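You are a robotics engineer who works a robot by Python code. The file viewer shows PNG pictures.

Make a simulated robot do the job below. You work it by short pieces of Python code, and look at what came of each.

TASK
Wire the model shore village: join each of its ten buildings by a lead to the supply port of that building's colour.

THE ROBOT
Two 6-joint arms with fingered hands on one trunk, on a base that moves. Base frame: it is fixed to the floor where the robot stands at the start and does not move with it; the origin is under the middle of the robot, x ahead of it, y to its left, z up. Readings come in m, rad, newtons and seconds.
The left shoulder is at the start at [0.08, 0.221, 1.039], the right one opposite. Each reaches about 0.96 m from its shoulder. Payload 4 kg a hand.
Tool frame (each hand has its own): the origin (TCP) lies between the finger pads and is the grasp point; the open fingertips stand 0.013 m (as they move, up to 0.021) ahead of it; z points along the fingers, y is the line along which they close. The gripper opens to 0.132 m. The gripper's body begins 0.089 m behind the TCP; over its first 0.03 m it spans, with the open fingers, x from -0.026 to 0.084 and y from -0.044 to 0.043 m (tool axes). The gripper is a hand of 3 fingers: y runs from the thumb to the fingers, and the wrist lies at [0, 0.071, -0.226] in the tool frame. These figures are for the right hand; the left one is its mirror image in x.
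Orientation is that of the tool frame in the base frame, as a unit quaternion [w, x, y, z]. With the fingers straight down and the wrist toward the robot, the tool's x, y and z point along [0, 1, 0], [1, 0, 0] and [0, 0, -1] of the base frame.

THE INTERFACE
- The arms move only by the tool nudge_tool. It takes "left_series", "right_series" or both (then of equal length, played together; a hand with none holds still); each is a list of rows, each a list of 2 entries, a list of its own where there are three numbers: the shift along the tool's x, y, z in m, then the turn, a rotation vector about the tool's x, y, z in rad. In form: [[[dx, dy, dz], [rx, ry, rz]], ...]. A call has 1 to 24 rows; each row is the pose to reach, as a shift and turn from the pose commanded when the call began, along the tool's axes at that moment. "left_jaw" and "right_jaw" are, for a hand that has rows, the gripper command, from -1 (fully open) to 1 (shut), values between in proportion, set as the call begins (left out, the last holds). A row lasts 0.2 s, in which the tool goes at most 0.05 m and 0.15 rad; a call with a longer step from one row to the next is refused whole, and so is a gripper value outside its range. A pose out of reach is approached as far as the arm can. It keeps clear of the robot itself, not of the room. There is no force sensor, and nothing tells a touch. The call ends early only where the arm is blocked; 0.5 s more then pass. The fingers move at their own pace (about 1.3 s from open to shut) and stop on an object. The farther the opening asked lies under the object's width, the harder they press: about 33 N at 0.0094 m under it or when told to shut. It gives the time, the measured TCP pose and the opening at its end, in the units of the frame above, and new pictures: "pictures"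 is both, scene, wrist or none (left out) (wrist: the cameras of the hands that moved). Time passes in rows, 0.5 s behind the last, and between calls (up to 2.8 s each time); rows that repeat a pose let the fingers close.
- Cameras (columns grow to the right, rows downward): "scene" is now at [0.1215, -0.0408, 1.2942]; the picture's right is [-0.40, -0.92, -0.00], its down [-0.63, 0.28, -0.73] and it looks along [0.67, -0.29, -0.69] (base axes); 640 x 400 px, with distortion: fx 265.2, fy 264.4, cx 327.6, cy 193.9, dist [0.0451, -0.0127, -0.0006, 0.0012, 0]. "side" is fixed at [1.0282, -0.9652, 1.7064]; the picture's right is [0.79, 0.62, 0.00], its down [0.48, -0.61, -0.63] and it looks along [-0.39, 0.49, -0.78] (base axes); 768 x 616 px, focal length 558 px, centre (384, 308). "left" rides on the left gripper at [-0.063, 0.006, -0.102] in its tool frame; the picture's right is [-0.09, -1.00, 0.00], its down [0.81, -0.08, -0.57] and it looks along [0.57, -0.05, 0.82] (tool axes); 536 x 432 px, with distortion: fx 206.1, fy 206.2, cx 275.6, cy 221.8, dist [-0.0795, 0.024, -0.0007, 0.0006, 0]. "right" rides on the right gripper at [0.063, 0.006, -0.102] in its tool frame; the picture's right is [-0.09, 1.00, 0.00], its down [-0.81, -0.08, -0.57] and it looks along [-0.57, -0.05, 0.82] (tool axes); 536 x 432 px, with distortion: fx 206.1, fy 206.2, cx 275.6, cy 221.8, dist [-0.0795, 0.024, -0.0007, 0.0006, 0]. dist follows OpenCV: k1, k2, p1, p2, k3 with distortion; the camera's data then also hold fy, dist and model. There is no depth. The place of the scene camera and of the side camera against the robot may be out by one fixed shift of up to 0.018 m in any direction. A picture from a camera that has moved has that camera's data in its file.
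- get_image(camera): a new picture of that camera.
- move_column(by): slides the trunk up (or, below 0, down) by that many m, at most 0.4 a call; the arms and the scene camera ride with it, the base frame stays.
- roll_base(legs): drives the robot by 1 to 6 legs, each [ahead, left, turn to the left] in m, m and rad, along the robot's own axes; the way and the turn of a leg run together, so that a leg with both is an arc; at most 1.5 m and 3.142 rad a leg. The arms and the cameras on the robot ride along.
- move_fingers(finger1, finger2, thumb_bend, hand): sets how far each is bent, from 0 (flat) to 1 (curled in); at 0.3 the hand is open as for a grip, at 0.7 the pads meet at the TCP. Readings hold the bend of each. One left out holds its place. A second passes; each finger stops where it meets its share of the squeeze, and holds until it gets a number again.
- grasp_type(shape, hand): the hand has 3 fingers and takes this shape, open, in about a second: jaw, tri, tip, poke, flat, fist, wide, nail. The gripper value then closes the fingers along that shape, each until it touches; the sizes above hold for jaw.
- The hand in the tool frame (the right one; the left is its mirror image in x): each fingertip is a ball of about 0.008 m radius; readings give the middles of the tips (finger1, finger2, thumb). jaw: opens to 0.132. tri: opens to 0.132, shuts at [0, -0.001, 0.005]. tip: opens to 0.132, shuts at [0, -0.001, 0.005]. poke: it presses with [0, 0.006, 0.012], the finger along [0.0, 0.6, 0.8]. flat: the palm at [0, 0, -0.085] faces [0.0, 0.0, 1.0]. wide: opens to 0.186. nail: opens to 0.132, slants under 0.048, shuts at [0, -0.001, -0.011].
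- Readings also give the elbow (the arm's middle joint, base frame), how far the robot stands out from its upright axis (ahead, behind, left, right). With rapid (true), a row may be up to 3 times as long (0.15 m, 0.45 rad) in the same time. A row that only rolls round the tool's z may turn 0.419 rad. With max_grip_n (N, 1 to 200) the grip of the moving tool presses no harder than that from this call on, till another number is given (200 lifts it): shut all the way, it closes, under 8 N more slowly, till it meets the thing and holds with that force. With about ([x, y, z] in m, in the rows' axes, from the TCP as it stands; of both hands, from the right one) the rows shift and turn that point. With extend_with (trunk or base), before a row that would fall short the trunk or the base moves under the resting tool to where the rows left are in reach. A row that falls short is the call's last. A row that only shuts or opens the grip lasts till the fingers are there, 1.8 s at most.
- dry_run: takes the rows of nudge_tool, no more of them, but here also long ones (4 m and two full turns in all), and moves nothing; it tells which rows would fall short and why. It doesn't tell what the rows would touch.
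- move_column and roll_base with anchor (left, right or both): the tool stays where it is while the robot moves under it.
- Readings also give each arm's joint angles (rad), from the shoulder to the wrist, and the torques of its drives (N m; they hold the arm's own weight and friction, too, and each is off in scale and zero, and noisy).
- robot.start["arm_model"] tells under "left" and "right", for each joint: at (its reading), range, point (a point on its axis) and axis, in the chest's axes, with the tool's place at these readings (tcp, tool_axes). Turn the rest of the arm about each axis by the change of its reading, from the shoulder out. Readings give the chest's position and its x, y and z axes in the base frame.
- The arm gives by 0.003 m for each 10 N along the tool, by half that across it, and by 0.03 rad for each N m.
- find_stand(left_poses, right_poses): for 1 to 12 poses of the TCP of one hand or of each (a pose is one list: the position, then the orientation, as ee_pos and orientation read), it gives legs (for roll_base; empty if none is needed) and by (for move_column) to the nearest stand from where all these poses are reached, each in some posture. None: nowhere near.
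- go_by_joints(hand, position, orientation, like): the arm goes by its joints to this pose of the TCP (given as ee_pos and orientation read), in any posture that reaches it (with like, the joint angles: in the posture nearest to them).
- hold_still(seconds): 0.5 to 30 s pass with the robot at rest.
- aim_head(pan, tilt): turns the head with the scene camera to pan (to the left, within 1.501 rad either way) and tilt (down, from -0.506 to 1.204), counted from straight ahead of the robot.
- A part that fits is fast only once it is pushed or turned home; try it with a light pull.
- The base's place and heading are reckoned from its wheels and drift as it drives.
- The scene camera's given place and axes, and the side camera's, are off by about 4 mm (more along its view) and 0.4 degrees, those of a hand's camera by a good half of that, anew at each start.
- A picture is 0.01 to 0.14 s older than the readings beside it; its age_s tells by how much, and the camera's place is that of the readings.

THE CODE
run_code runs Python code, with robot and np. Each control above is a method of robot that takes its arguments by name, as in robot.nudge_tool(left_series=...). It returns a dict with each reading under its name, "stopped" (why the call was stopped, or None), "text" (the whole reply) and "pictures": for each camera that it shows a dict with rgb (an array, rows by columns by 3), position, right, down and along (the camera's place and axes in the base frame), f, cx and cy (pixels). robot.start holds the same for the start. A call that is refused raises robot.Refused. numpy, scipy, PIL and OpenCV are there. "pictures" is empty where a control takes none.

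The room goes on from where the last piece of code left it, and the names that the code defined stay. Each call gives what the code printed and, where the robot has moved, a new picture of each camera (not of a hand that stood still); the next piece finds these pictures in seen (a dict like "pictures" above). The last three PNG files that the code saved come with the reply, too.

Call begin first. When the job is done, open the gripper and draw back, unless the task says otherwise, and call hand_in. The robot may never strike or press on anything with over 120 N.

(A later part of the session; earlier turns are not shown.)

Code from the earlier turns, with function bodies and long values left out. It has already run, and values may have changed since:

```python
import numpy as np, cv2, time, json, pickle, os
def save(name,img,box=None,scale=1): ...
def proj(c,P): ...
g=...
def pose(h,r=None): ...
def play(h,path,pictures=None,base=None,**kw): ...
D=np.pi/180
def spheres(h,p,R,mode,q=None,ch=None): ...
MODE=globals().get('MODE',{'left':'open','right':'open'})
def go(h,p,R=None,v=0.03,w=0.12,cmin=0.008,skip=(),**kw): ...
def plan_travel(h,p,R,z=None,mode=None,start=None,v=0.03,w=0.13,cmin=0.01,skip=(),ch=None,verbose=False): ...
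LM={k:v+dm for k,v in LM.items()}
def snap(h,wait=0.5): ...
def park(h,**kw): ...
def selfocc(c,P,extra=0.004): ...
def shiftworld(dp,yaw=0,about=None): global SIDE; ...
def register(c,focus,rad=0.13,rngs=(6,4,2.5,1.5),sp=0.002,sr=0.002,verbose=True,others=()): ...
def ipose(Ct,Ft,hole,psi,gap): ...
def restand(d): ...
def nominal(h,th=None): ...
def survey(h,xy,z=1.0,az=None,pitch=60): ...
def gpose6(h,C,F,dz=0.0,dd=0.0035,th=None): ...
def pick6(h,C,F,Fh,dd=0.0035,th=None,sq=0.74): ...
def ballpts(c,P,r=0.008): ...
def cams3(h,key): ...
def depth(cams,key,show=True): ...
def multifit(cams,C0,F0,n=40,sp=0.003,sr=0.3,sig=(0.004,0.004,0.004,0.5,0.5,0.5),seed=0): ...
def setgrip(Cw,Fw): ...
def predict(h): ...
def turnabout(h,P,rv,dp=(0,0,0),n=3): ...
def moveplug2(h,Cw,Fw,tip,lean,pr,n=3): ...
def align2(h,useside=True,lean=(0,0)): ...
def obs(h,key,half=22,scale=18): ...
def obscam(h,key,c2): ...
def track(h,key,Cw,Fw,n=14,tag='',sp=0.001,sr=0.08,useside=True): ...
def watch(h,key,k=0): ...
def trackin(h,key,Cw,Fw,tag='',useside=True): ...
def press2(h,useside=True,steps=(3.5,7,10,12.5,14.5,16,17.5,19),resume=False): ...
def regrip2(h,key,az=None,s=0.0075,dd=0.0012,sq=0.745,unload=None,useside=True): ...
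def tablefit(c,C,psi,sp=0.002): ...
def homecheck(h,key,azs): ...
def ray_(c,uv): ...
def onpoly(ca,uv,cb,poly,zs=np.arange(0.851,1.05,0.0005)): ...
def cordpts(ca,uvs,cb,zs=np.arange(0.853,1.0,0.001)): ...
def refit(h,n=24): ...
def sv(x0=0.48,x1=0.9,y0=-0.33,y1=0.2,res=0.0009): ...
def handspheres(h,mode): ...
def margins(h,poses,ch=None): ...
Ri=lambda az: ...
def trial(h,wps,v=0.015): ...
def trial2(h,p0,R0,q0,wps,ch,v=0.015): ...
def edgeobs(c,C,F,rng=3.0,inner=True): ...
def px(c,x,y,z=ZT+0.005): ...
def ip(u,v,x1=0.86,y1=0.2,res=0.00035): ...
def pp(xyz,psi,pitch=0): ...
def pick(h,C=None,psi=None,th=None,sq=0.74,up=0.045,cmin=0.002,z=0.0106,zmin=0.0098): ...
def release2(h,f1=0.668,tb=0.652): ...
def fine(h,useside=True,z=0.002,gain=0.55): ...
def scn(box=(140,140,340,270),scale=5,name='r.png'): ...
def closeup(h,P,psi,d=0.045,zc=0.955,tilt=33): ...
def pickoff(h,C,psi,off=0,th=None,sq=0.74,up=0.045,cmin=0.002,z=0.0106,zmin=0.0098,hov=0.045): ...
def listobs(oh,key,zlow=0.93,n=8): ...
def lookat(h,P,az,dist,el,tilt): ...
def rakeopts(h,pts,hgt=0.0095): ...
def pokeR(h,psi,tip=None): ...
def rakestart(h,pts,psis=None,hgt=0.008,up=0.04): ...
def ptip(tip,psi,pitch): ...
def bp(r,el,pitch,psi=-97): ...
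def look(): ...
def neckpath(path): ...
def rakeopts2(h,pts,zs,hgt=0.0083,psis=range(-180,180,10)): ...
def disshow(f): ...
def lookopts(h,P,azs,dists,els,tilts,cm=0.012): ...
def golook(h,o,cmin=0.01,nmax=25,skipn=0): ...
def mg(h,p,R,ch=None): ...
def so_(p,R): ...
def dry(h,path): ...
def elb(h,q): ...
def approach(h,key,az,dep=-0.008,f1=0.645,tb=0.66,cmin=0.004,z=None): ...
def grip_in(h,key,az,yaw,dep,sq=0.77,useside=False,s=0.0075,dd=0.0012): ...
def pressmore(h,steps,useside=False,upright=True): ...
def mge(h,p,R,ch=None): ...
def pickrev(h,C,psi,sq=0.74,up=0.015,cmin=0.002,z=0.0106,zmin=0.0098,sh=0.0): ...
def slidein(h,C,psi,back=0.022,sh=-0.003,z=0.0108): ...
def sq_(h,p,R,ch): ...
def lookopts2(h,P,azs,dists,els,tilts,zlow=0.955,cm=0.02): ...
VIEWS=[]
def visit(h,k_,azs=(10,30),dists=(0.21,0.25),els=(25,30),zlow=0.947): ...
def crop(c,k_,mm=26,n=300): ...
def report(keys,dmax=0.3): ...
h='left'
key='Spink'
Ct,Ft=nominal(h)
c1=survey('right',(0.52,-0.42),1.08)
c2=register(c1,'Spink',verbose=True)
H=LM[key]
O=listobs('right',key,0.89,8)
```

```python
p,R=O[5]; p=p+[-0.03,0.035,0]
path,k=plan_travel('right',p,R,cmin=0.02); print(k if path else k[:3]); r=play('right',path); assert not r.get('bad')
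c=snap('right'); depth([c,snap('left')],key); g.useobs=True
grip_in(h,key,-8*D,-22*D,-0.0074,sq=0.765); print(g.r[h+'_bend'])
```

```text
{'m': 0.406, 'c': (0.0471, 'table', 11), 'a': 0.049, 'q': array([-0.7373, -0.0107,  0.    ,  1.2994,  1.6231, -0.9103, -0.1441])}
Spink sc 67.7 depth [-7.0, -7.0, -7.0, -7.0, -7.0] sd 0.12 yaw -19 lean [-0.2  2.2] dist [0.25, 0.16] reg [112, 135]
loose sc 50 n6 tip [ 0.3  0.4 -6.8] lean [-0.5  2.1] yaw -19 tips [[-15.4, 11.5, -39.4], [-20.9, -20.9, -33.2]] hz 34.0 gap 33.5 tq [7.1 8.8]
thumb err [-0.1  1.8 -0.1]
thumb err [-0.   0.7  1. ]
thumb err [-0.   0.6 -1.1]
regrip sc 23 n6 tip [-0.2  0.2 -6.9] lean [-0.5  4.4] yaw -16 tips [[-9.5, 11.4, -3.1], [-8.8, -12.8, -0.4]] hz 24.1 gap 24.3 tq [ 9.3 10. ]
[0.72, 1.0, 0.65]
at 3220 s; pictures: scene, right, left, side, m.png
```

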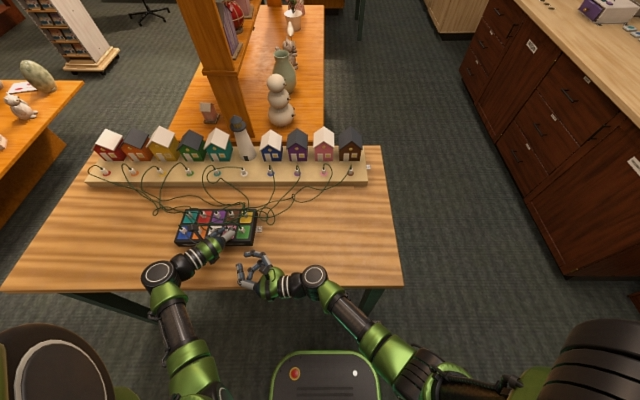

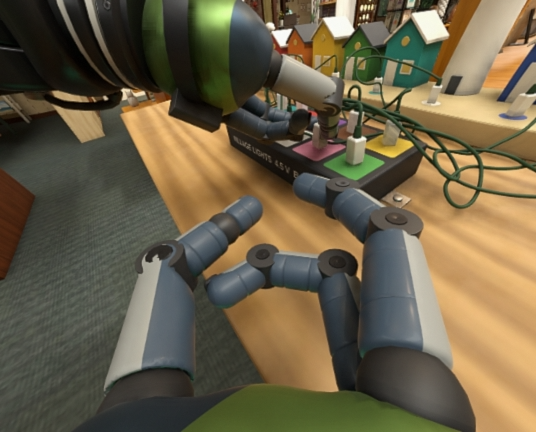

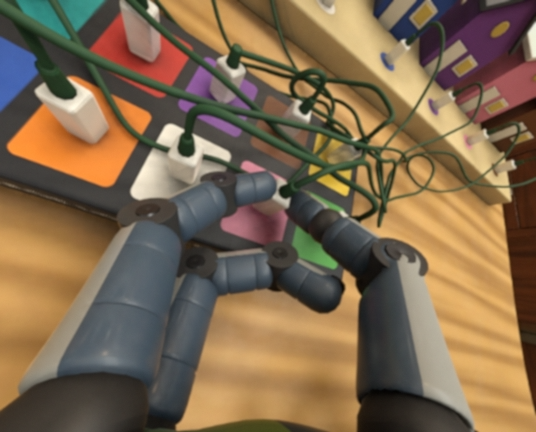

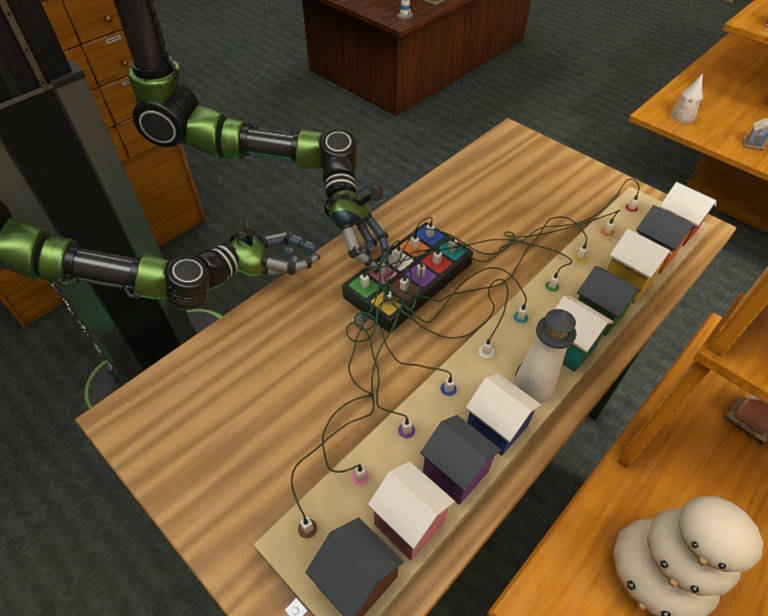

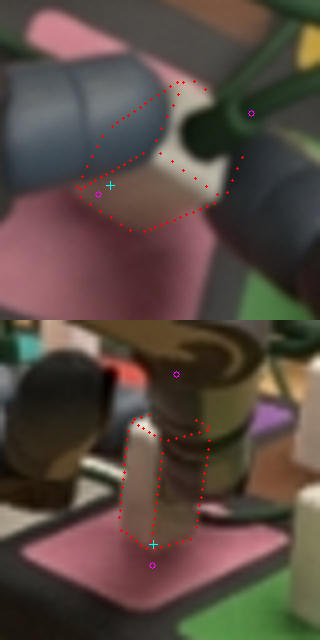

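```python
pressmore(h,(2,2,2,2))
```

```text
8.9 sc 24 n6 tip [-0.1  0.2 -7.1] lean [0.7 3.4] yaw -18 tips [[-9.1, 11.4, -3.4], [-8.1, -12.6, 0.1]] hz 23.4 gap 24.3 tq [7.5 7.4]
10.9 sc 23 n6 tip [-0.1  0.3 -7. ] lean [0.3 3.3] yaw -18 tips [[-8.6, 11.5, -3.5], [-7.5, -12.5, 0.1]] hz 23.0 gap 24.3 tq [6.1 6.3]
12.9 sc 22 n6 tip [-0.2  0.3 -7.3] lean [1.5 2.1] yaw -17 tips [[-8.2, 11.6, -3.2], [-7.2, -12.2, -0.2]] hz 22.3 gap 24.0 tq [5.7 5. ]
14.9 sc 22 n6 tip [-0.2  0.3 -9. ] lean [0.5 2.3] yaw -16 tips [[-8.1, 11.7, -2.8], [-7.1, -12.2, -0.4]] hz 20.6 gap 24.0 tq [5.4 5.6]
at 3225 s; pictures: scene, left, side, m.png
```

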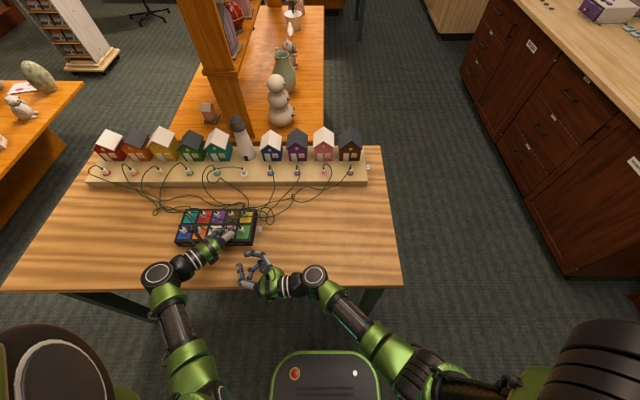

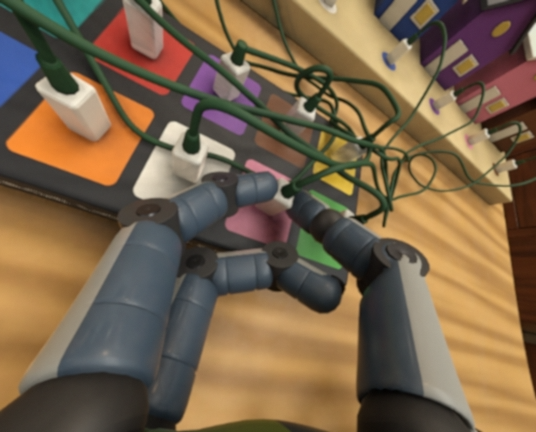

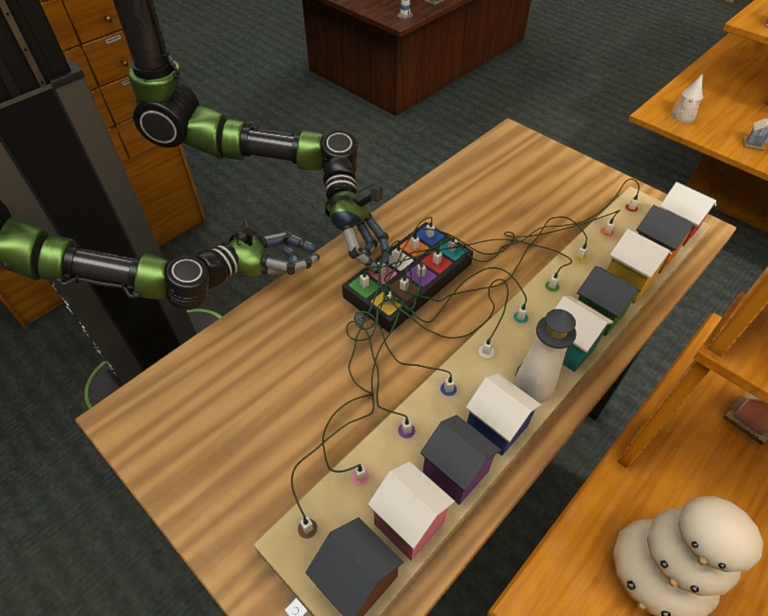

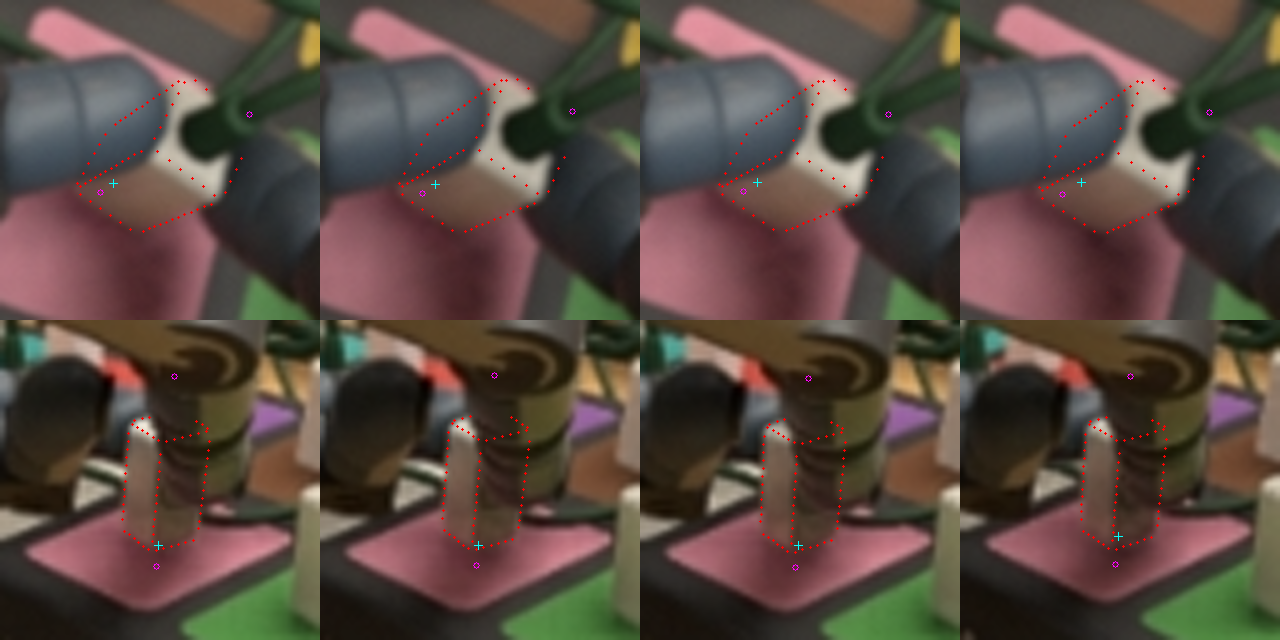

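```python
pressmore(h,(1.5,))
g.pressed-=1.5; release2(h)
go(h,pose(h)[0]+[-0.015,0.004,0.0],v=0.012,cmin=0.003)
c=snap('right'); cl=snap('left')
for k_ in ('Sorange','Swhite','Spink','Sgreen'): depth([c],k_); depth([c,cl],k_)
uv=proj(c,np.array([H]))[0]
save('v1.png',c['rgb'],box=(int(uv[0]-60),int(uv[1]-50),int(uv[0]+80),int(uv[1]+40)),scale=9)
```

```text
16.4 sc 22 n6 tip [-0.2  0.3 -9.2] lean [-0.1  1.8] yaw -16 tips [[-7.5, 11.8, -3.0], [-6.2, -12.1, -0.7]] hz 19.7 gap 24.0 tq [4.1 3.7]
gap 30.7 [0.68, 1.0, 0.64]
seated Spink tip [ 0.8  0.2 -9.7] lean [ 0.2 -0.8] rms 1.19 reg 141
Sorange sc 23.4 depth [-7.3, -7.3, -7.4, -7.2, -7.4] sd 0.32 yaw -8 lean [-0.5 -0.4] dist [0.32] reg [94]
Sorange sc 58.8 depth [-7.7, -7.7, -7.7, -7.7, -7.7] sd 0.25 yaw -12 lean [-0.7 -1.1] dist [0.32, 0.18] reg [94, 145]
Swhite sc 18.4 depth [-6.6, -6.6, -6.6, -6.7, -6.7] sd 0.35 yaw 1 lean [ 1.1 -1.2] dist [0.28] reg [134]
Swhite sc 41.3 depth [-6.8, -6.8, -6.8, -6.8, -6.8] sd 0.28 yaw -10 lean [ 0.7 -2.4] dist [0.28, 0.17] reg [134, 184]
Spink sc 41.5 depth [-8.3, -8.3, -8.3, -8.3, -8.3] sd 0.27 yaw -13 lean [ 0.8 -1.2] dist [0.25] reg [132]
Spink sc 68.9 depth [-8.6, -8.6, -8.5, -8.5, -8.6] sd 0.15 yaw -14 lean [ 1. -1.] dist [0.25, 0.18] reg [132, 150]
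Sgreen sc 49.2 depth [-7.6, -7.6, -7.6, -7.6, -7.6] sd 0.26 yaw 68 lean [ 0.4 -3.3] dist [0.22] reg [117]
Sgreen sc 67.6 depth [-7.7, -7.7, -7.7, -7.7, -7.7] sd 0.11 yaw -21 lean [ 0.5 -3.3] dist [0.22, 0.2] reg [117, 104]
at 3233 s; pictures: scene, left, side, m.png, s.png, v1.png
```

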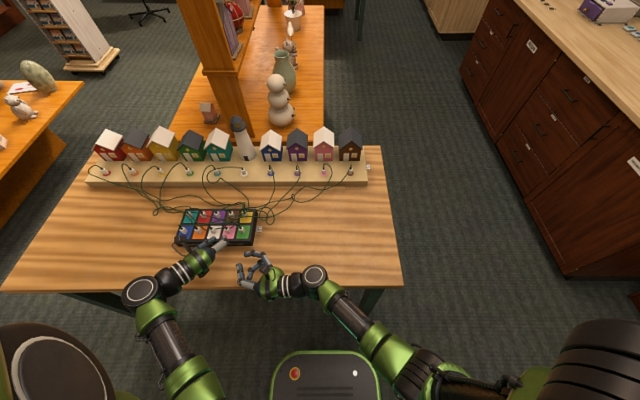

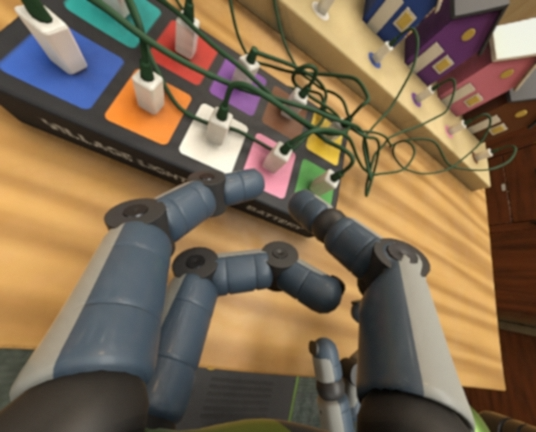

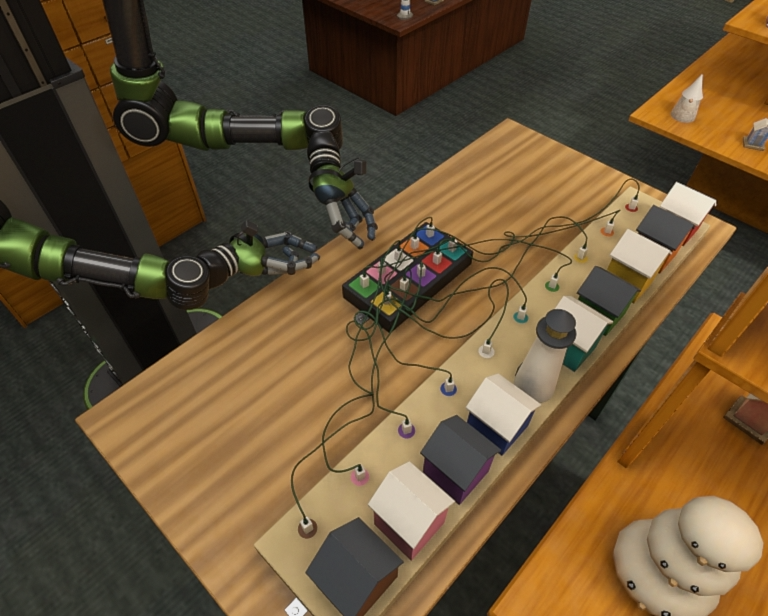

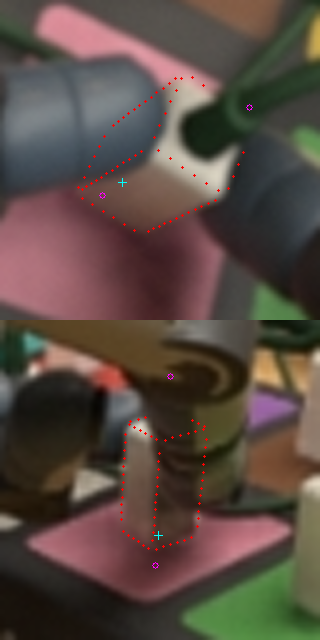

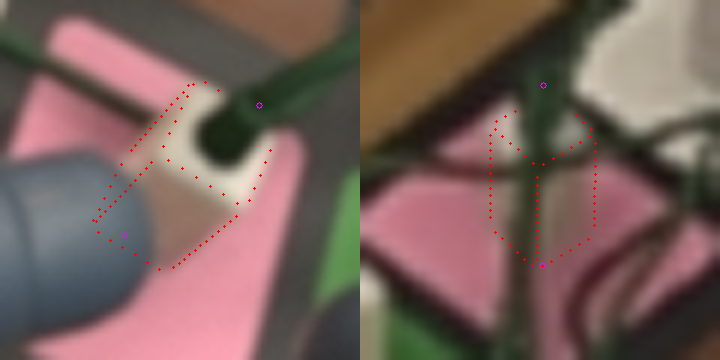

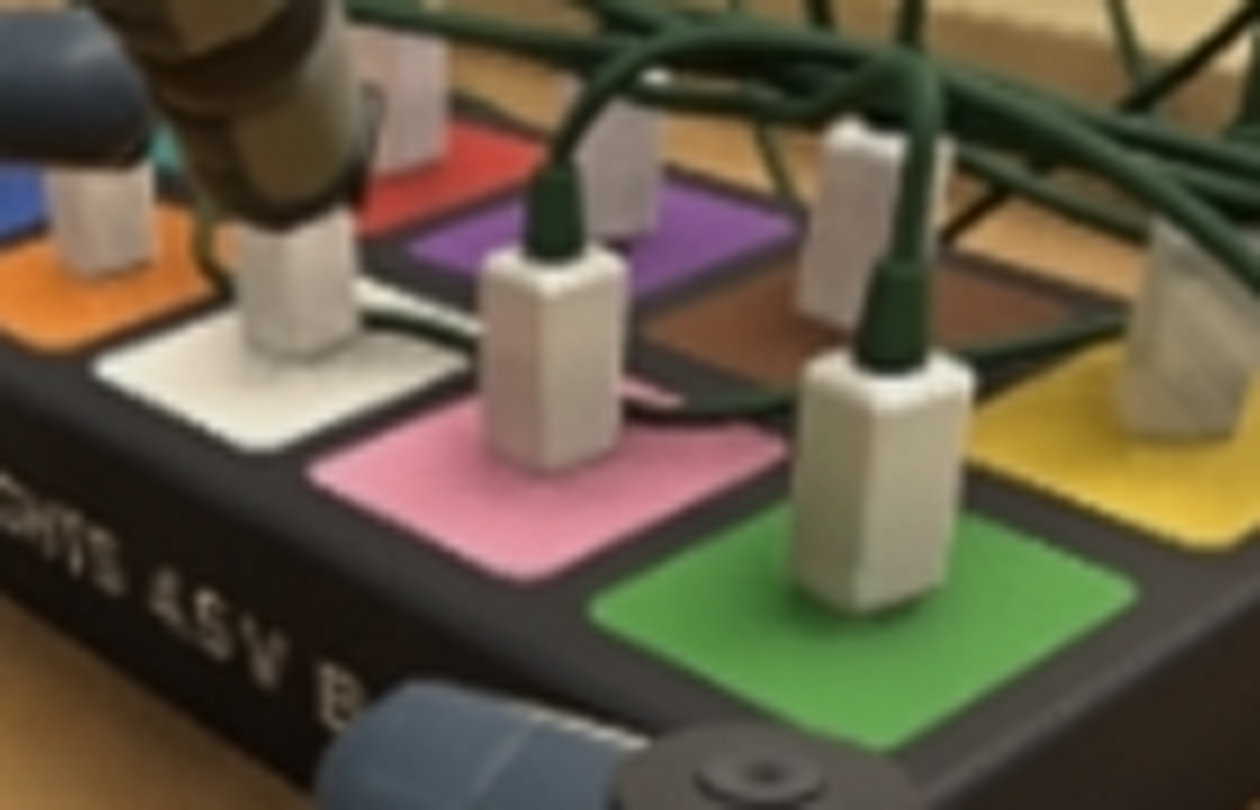

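```python
g.useobs=False
go('left',pose('left')[0]+[-0.02,0.02,0.09],v=0.02); park('left')
o=lookopts('right',LM['Spink']+[0,0,0.005],(10,20),(0.17,0.19),(22,26),(10,20),cm=0.012)
o=[x for x in o if x[3]['dy']==30 or x[3]['dy']==0]
for x in o[:8]: 
    print(x[3],[mge('right',x[1]+LM[k_]-LM['Spink'],x[2]) for k_ in ('Sgreen','Sblue')])
```

```text
{'az': 10, 'dist': 0.17, 'el': 26, 't': 10, 'dy': 30, 'm': 0.77, 'cl': (0.021, 'table', 11), 'uv': array([ 0.57, -0.33])} [(0.96, 1.0, [0.14, -0.14]), None]
{'az': 10, 'dist': 0.17, 'el': 26, 't': 20, 'dy': 0, 'm': 0.5, 'cl': (0.013, 'table', 11), 'uv': array([ 0.01, -0.56])} [(0.39, 1.15, [0.12, -0.15]), None]
{'az': 10, 'dist': 0.17, 'el': 26, 't': 20, 'dy': 30, 'm': 0.93, 'cl': (0.013, 'table', 11), 'uv': array([ 0.59, -0.54])} [(1.01, 1.14, [0.13, -0.16]), None]
{'az': 10, 'dist': 0.19, 'el': 22, 't': 10, 'dy': 0, 'm': 0.16, 'cl': (0.018, 'table', 11), 'uv': array([ 0.02, -0.43])} [(0.07, 1.06, [0.12, -0.15]), None]
{'az': 10, 'dist': 0.19, 'el': 22, 't': 10, 'dy': 30, 'm': 0.85, 'cl': (0.018, 'table', 11), 'uv': array([ 0.6 , -0.42])} [(0.97, 1.06, [0.13, -0.16]), None]
{'az': 20, 'dist': 0.17, 'el': 26, 't': 10, 'dy': 30, 'm': 0.78, 'cl': (0.018, 'table', 27), 'uv': array([ 0.57, -0.33])} [(0.95, 0.98, [0.16, -0.15]), None]
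{'az': 20, 'dist': 0.17, 'el': 26, 't': 20, 'dy': 0, 'm': 0.86, 'cl': (0.013, 'table', 11), 'uv': array([ 0.01, -0.56])} [(0.93, 1.22, [0.11, -0.17]), None]
{'az': 20, 'dist': 0.17, 'el': 26, 't': 20, 'dy': 30, 'm': 0.95, 'cl': (0.013, 'table', 11), 'uv': array([ 0.59, -0.54])} [(1.07, 1.13, [0.14, -0.16]), None]
at 3238 s; pictures: scene, left, side
```

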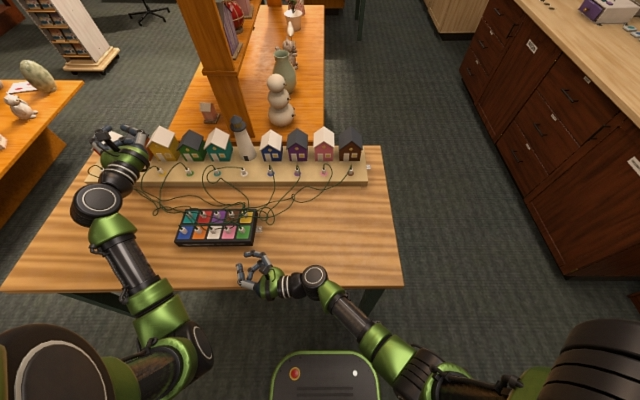

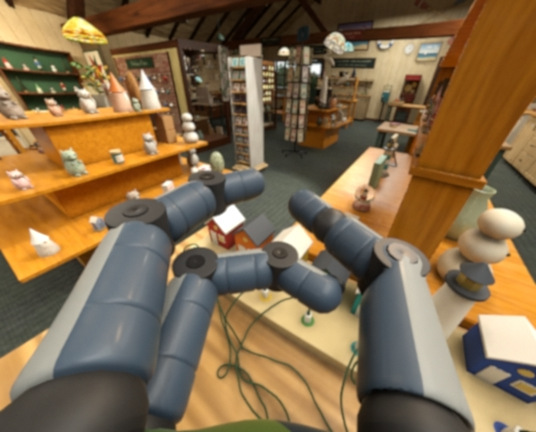

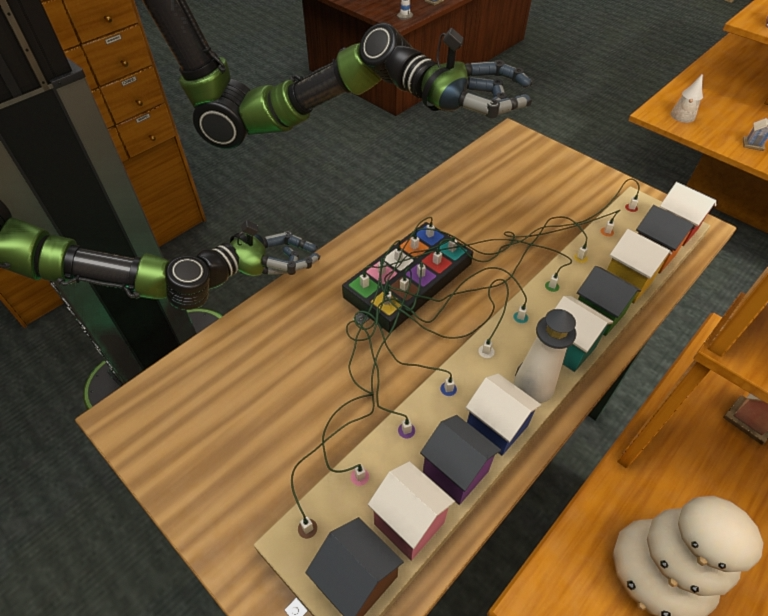

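```python
go('right',pose('right')[0]+[0,0,0.11],v=0.02); restand([0,0,-0.08])
x=o[5]; FR=('Sgreen','Spink','Swhite','Sorange','Sblue')
print([mge('right',x[1]+LM[k_]-LM['Spink'],x[2]) for k_ in FR])
FV={}
for k_ in FR:
    path,k=plan_travel('right',x[1]+LM[k_]-LM['Spink'],x[2],cmin=0.012,z=0)
    if path is None: print(k_,'no path',k[:1]); continue
    r=play('right',path)
    if r.get('bad'): break
    FV[k_]=[snap('right'),snap('right')]
for k_ in FV:
    for c in FV[k_]: depth([c],k_)
save('v1.png',np.hstack([crop(FV[k_][0],k_,mm=24,n=380) for k_ in FR[::-1] if k_ in FV]))
```

```text
stand [-0.7903 -0.3618  1.3798]
[(1.06, 1.36, [0.13, -0.17]), (1.04, 1.24, [0.15, -0.14]), (0.97, 1.08, [0.17, -0.11]), (0.84, 0.87, [0.19, -0.06]), (0.49, 0.52, [0.21, -0.01])]
Sgreen sc 45.6 depth [-7.9, -7.8, -7.9, -7.9, -7.9] sd 0.22 yaw 65 lean [-0.7 -3.3] dist [0.17] reg [123]
Sgreen sc 45.4 depth [-7.9, -7.9, -7.9, -7.9, -7.9] sd 0.22 yaw 66 lean [-0.6 -3.2] dist [0.17] reg [121]
Spink sc 39.9 depth [-8.8, -8.8, -8.5, -8.8, -8.8] sd 0.23 yaw 74 lean [-0.3 -1.9] dist [0.17] reg [146]
Spink sc 40.4 depth [-8.8, -8.8, -8.5] sd 0.23 yaw 74 lean [-0.4 -2.1] dist [0.17] reg [143]
Swhite sc 40.9 depth [-8.2, -7.9] sd 0.23 yaw 75 lean [-0.9 -2.8] dist [0.17] reg [168]
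Swhite sc 39.9 depth [-7.9, -7.9, -7.9, -7.9, -7.9] sd 0.25 yaw -8 lean [ 1.1 -2.3] dist [0.17] reg [164]
Sorange sc 39.5 depth [-8.5, -8.5, -8.5, -8.5, -8.5] sd 0.23 yaw -14 lean [ 0.3 -1.3] dist [0.17] reg [124]
Sorange sc 40.3 depth [-8.4, -8.5, -8.5, -8.5, -8.5] sd 0.23 yaw -14 lean [ 0.4 -1.3] dist [0.17] reg [125]
Sblue sc 44.4 depth [-8.5, -8.5, -8.5, -8.5, -8.4] sd 0.23 yaw -23 lean [-1.  -1.4] dist [0.17] reg [83]
Sblue sc 44.0 depth [-8.4, -8.5, -8.5, -8.4, -8.5] sd 0.23 yaw -24 lean [-0.7 -1.3] dist [0.17] reg [78]
at 3251 s; pictures: scene, right, left, side, v1.png
```

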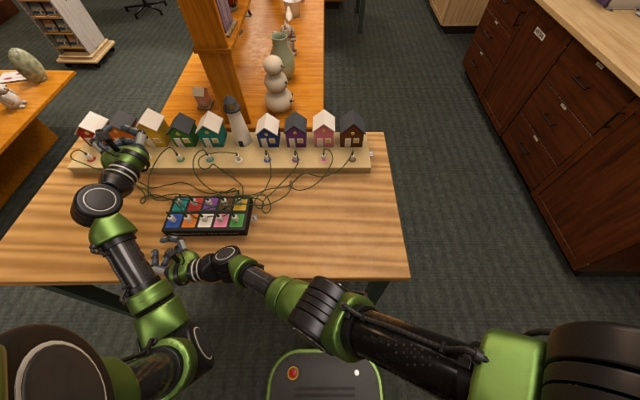

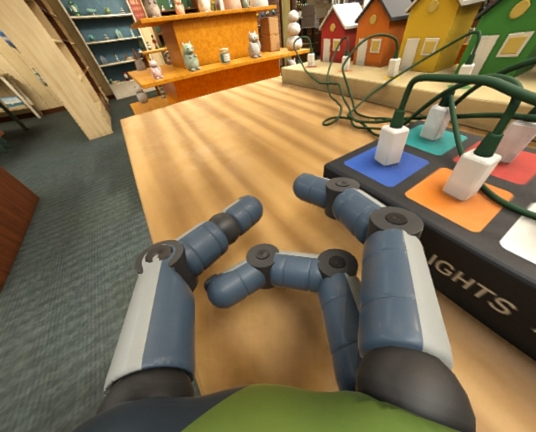

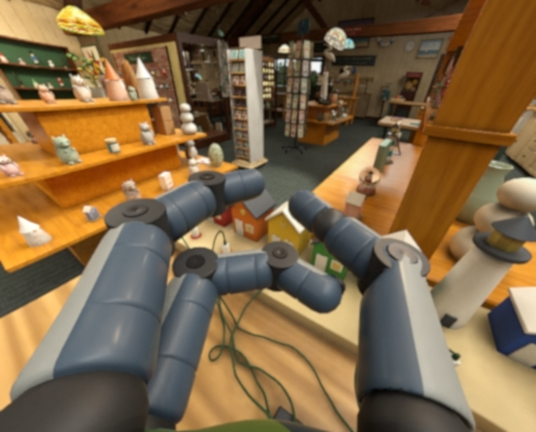

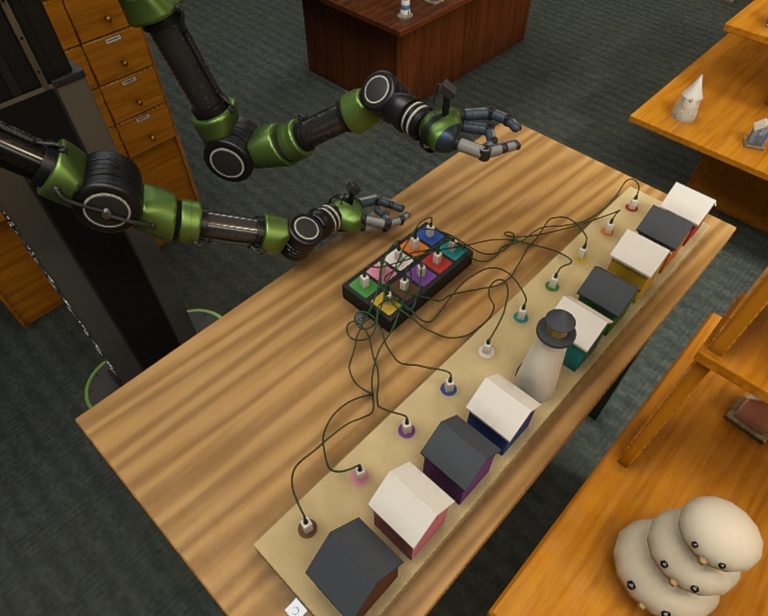

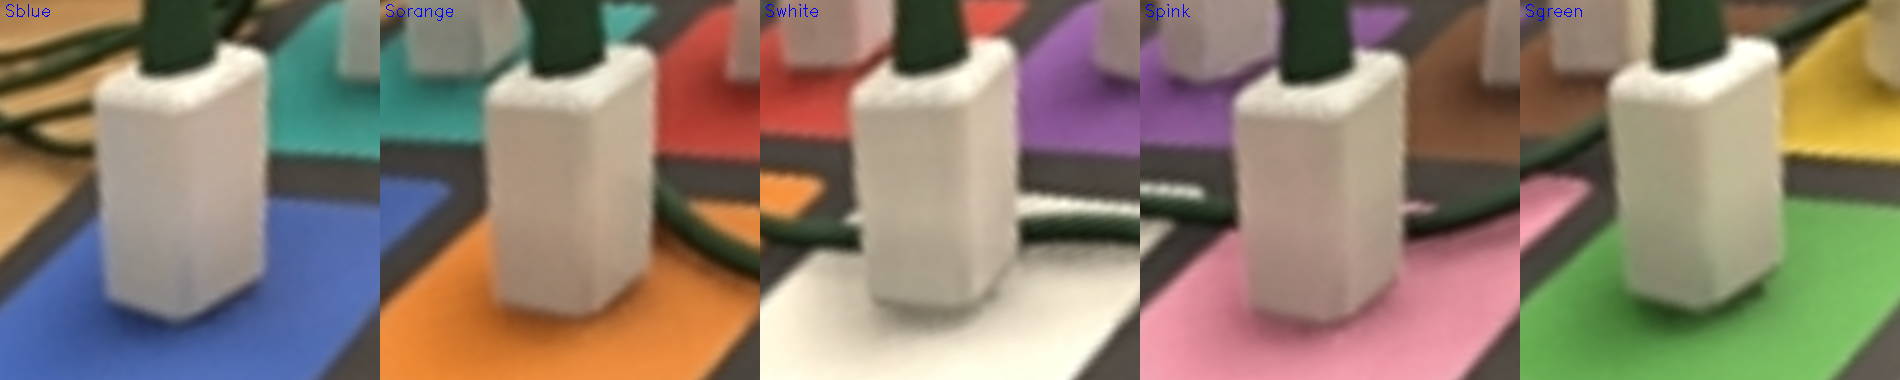

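```python
p0,R0=pose('right'); go('right',p0+[0,-0.05,0.05],v=0.02); restand([0,0,0.08])
p,R=O[5]; pobs=p+[-0.03,0.035,0]; Robs=R
key='Sgreen'; H=LM[key]
path,k=plan_travel('right',pobs+LM[key]-LM['Spink'],Robs,cmin=0.02); print(k if path else k[:3]); r=play('right',path); assert not r.get('bad')
print(mge(h,*ipose(Ct,Ft,H,-9*D,-0.009)), mge(h,*ipose(Ct,Ft,H+[-0.032,0.004,0],-9*D,0.007)))
approach('left',key,-9*D,dep=-0.0079,z=1.05,f1=0.65)
```

```text
stand [-0.7884 -0.3617  1.4591]
{'m': 0.947, 'c': (0.0471, 'table', 11), 'a': 0.068, 'q': array([-0.6277, -0.0959,  0.    ,  1.3963,  1.5839, -1.0155, -0.127 ])}
(0.77, 1.73, [0.03, 0.2]) (0.7, 1.84, [0.01, 0.18])
0.345 (0.0226, 'Sgreen', 14) 0.047
at 3262 s; pictures: scene, right, left, side
```

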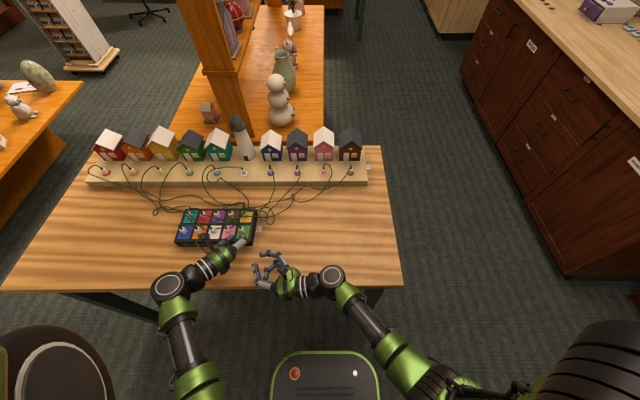

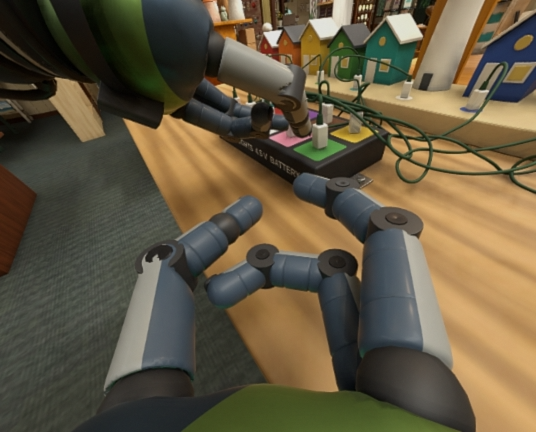

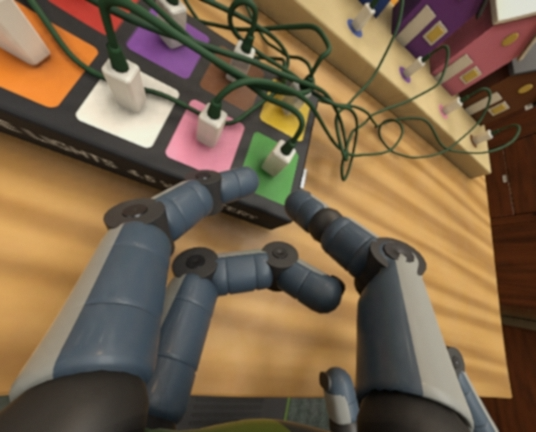

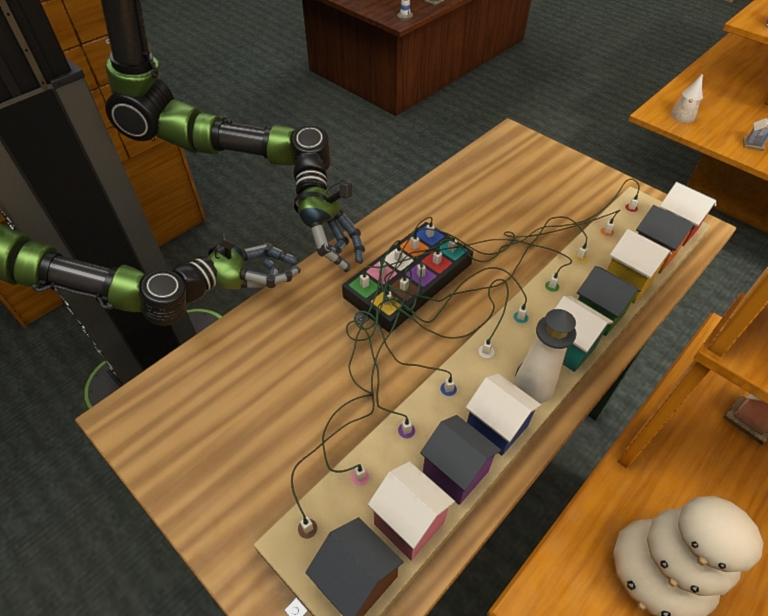

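```python
g.useobs=True
grip_in(h,key,-9*D,-23*D,-0.0079,sq=0.765,useside=True); print(g.r[h+'_bend'])
pressmore(h,(2,2,2,2),useside=True)
```

```text
loose sc 88 n6 tip [-0.1 -0.3 -7.5] lean [-0.2 -3.4] yaw -19 tips [[-19.6, 11.8, -38.2], [-20.4, -22.7, -33.2]] hz 34.2 gap 34.9 tq [5.  9.4]
thumb err [-0.3 -0.5  0.4]
thumb err [-0.2  1.2  0.3]
thumb err [0.  0.5 0.3]
regrip sc 47 n6 tip [-0.1  0.1 -8. ] lean [-0.   4.6] yaw -11 tips [[-9.1, 12.1, -0.7], [-8.6, -11.1, -0.7]] hz 22.9 gap 23.3 tq [7.2 9.8]
[0.72, 1.0, 0.66]
10.0 sc 46 n6 tip [-0.1  0.2 -7.9] lean [-0.1  4.5] yaw -13 tips [[-8.7, 12.2, -0.8], [-9.6, -12.3, 0.3]] hz 23.2 gap 24.6 tq [5.7 7.6]
12.0 sc 55 n6 tip [-0.2  0.4 -8.4] lean [-0.6  2.8] yaw -12 tips [[-9.2, 12.6, -2.3], [-7.4, -12.3, 0.3]] hz 21.9 gap 25.2 tq [5.1 6.6]
14.0 sc 48 n6 tip [-0.1  0.3 -9. ] lean [1.8 1.8] yaw -10 tips [[-9.4, 12.7, -1.5], [-7.3, -12.3, 0.1]] hz 21.3 gap 25.2 tq [3.4 4.7]
16.0 sc 47 n6 tip [-0.1  0.4 -9.3] lean [0.5 1.7] yaw -10 tips [[-9.2, 12.7, -1.9], [-6.9, -12.3, 0.1]] hz 20.7 gap 25.2 tq [2.9 2.7]
at 3276 s; pictures: scene, left, side, m.png
```

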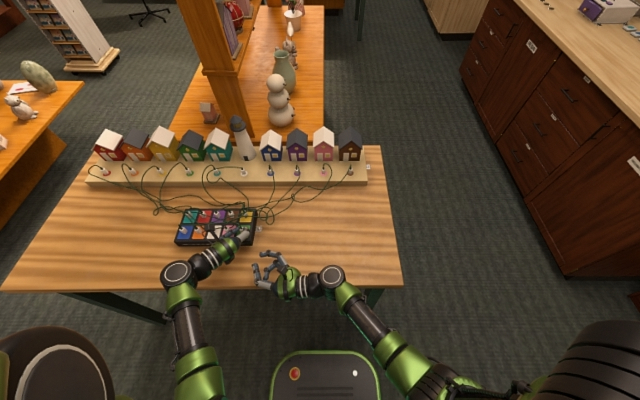

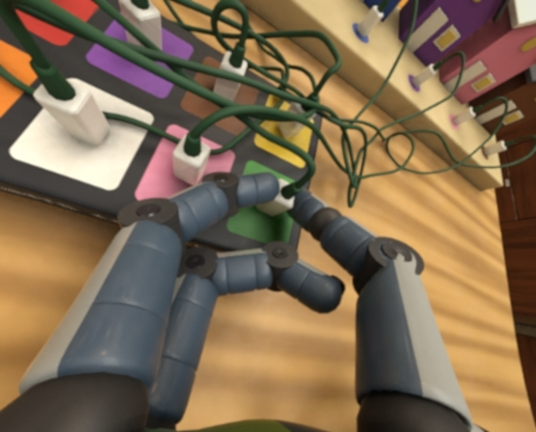

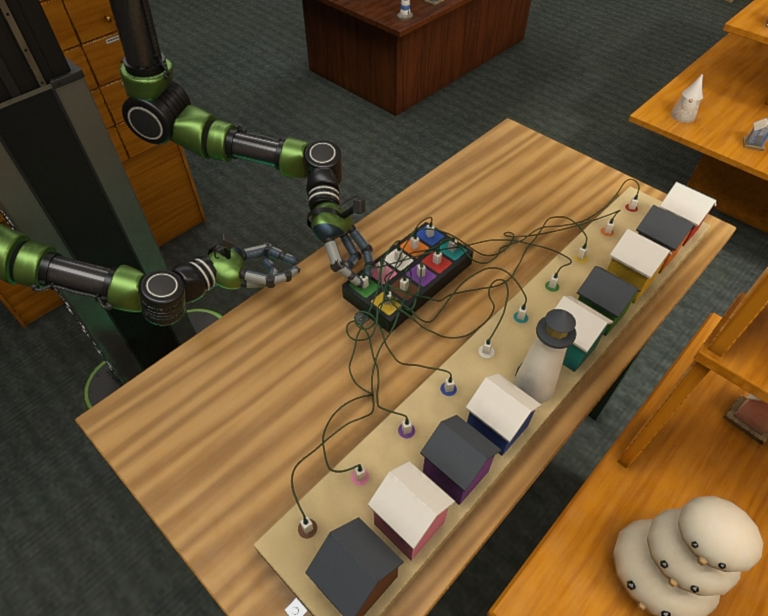

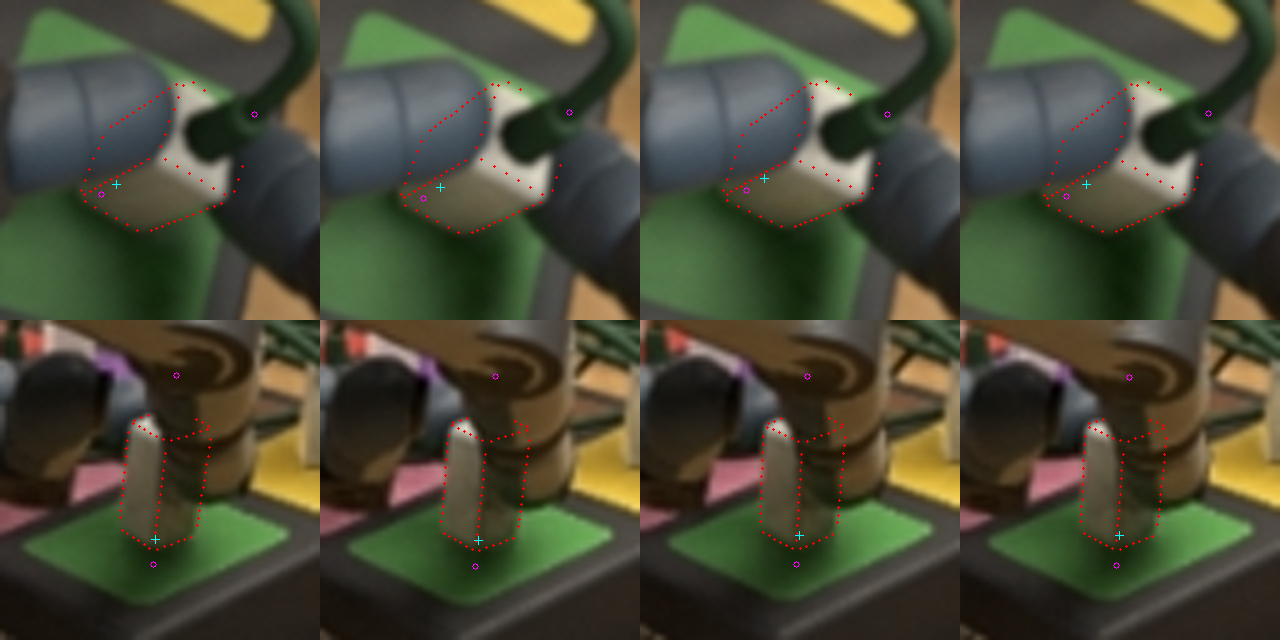

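```python
g.pressed-=2.0; release2(h,f1=0.675,tb=0.635)
go(h,pose(h)[0]+[-0.01,0.002,0.0],v=0.012,cmin=0.003)
c=snap('right'); cl=snap('left')
for k_ in ('Sgreen',): depth([c],k_); depth([c,cl],k_)
key='Swhite'; H=LM[key]
approach('left',key,-6*D,dep=-0.008,z=0,f1=0.65)
path,k=plan_travel('right',pobs+LM[key]-LM['Spink'],Robs,cmin=0.02,z=0); print(k if path else k[:3]); r=play('right',path); assert not r.get('bad')
```

```text
gap 35.5 [0.68, 1.0, 0.63]
seated Sgreen tip [-0.   0.  -8.7] lean [0.5 0.8] rms 0.97 reg 114
Sgreen sc 45.3 depth [-8.7, -8.7, -8.7, -8.7, -8.7] sd 0.25 yaw -10 lean [ 0.5 -0. ] dist [0.25] reg [100]
Sgreen sc 62.4 depth [-8.5, -8.5, -8.5, -8.5, -8.5] sd 0.13 yaw -10 lean [2.  1.1] dist [0.25, 0.18] reg [100, 112]
0.512 (0.0222, 'Swhite', 14) 0.07
{'m': 1.038, 'c': (0.0471, 'table', 11), 'a': 0.05, 'q': array([-0.8297,  0.0842,  0.    ,  1.191 ,  1.6671, -0.8231, -0.1708])}
at 3287 s; pictures: scene, right, left, side, s.png
```

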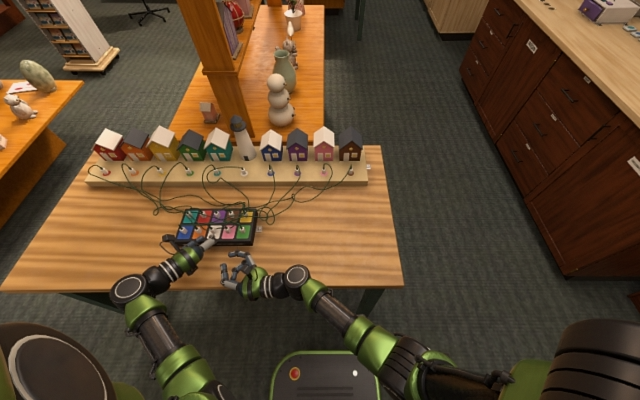

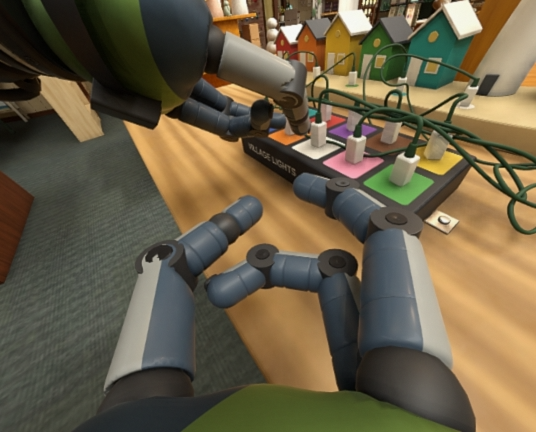

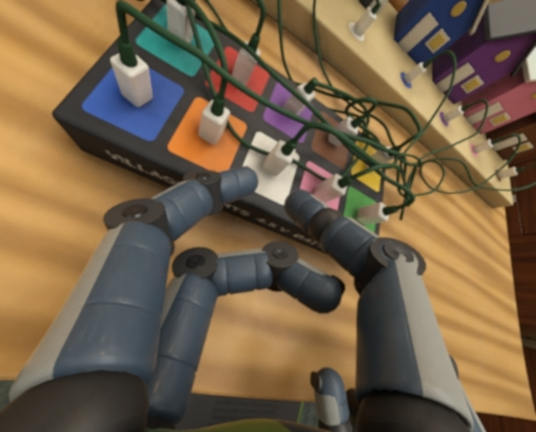

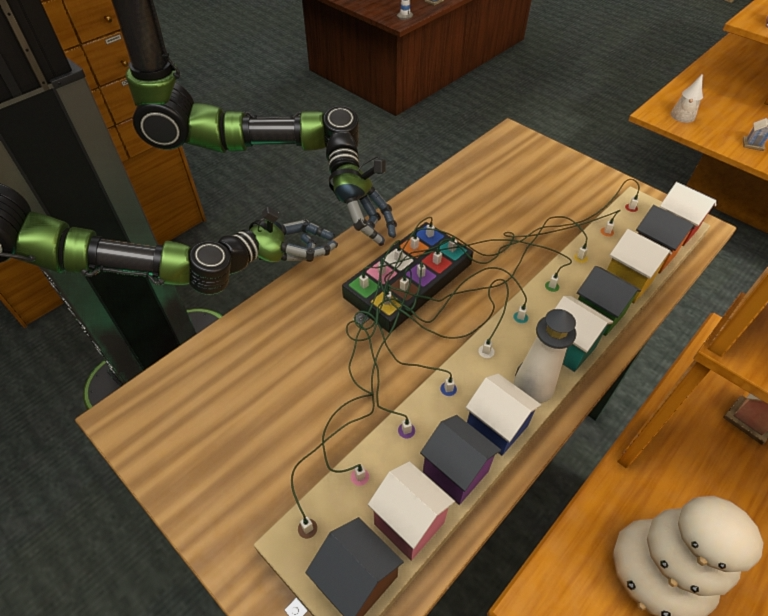

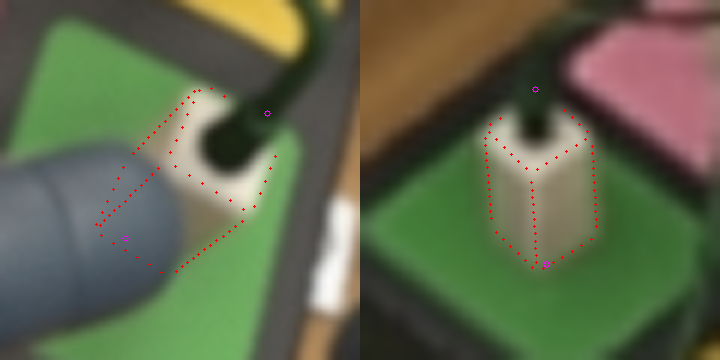

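```python
grip_in(h,key,-6*D,-8*D,-0.008,sq=0.765,useside=False); print(g.r[h+'_bend'])
pressmore(h,(2,2,2,2),useside=False)
```

```text
loose sc 51 n6 tip [ 0.2  0.2 -7.6] lean [ 0.2 -1.9] yaw -8 tips [[-19.4, 17.6, -37.4], [-22.8, -15.8, -37.3]] hz 35.1 gap 33.6 tq [8.4 8.6]
thumb err [-0.6  0.8 -0. ]
thumb err [-0.5  2.  -0.9]
thumb err [-0.5 -0.5 -1. ]
regrip sc 22 n6 tip [-0.2  0.2 -8. ] lean [-3.3  3.7] yaw -7 tips [[-10.2, 12.1, -3.2], [-8.3, -12.5, -1.3]] hz 23.3 gap 24.7 tq [9.4 8.4]
[0.72, 1.0, 0.68]
10.0 sc 21 n6 tip [-0.1  0.3 -8.2] lean [-0.4  3.5] yaw -11 tips [[-10.4, 12.4, -4.5], [-9.8, -11.2, -2.8]] hz 23.9 gap 23.7 tq [6.7 7.4]
12.0 sc 20 n6 tip [-0.   0.2 -8.3] lean [0.8 2.9] yaw -12 tips [[-10.4, 12.4, -4.6], [-9.3, -12.5, -2.1]] hz 23.5 gap 25.0 tq [6.7 6.2]
14.0 sc 19 n6 tip [ 0.   0.1 -8.9] lean [0.7 2.6] yaw -11 tips [[-10.0, 12.4, -4.6], [-8.8, -12.4, -2.2]] hz 22.4 gap 25.0 tq [5.2 5.2]
16.0 sc 19 n6 tip [-0.   0.2 -9.2] lean [0.1 2.3] yaw -14 tips [[-9.7, 11.5, -3.9], [-8.3, -12.5, -1.7]] hz 21.7 gap 24.1 tq [4.1 2.8]
at 3302 s; pictures: scene, left, side, m.png
```

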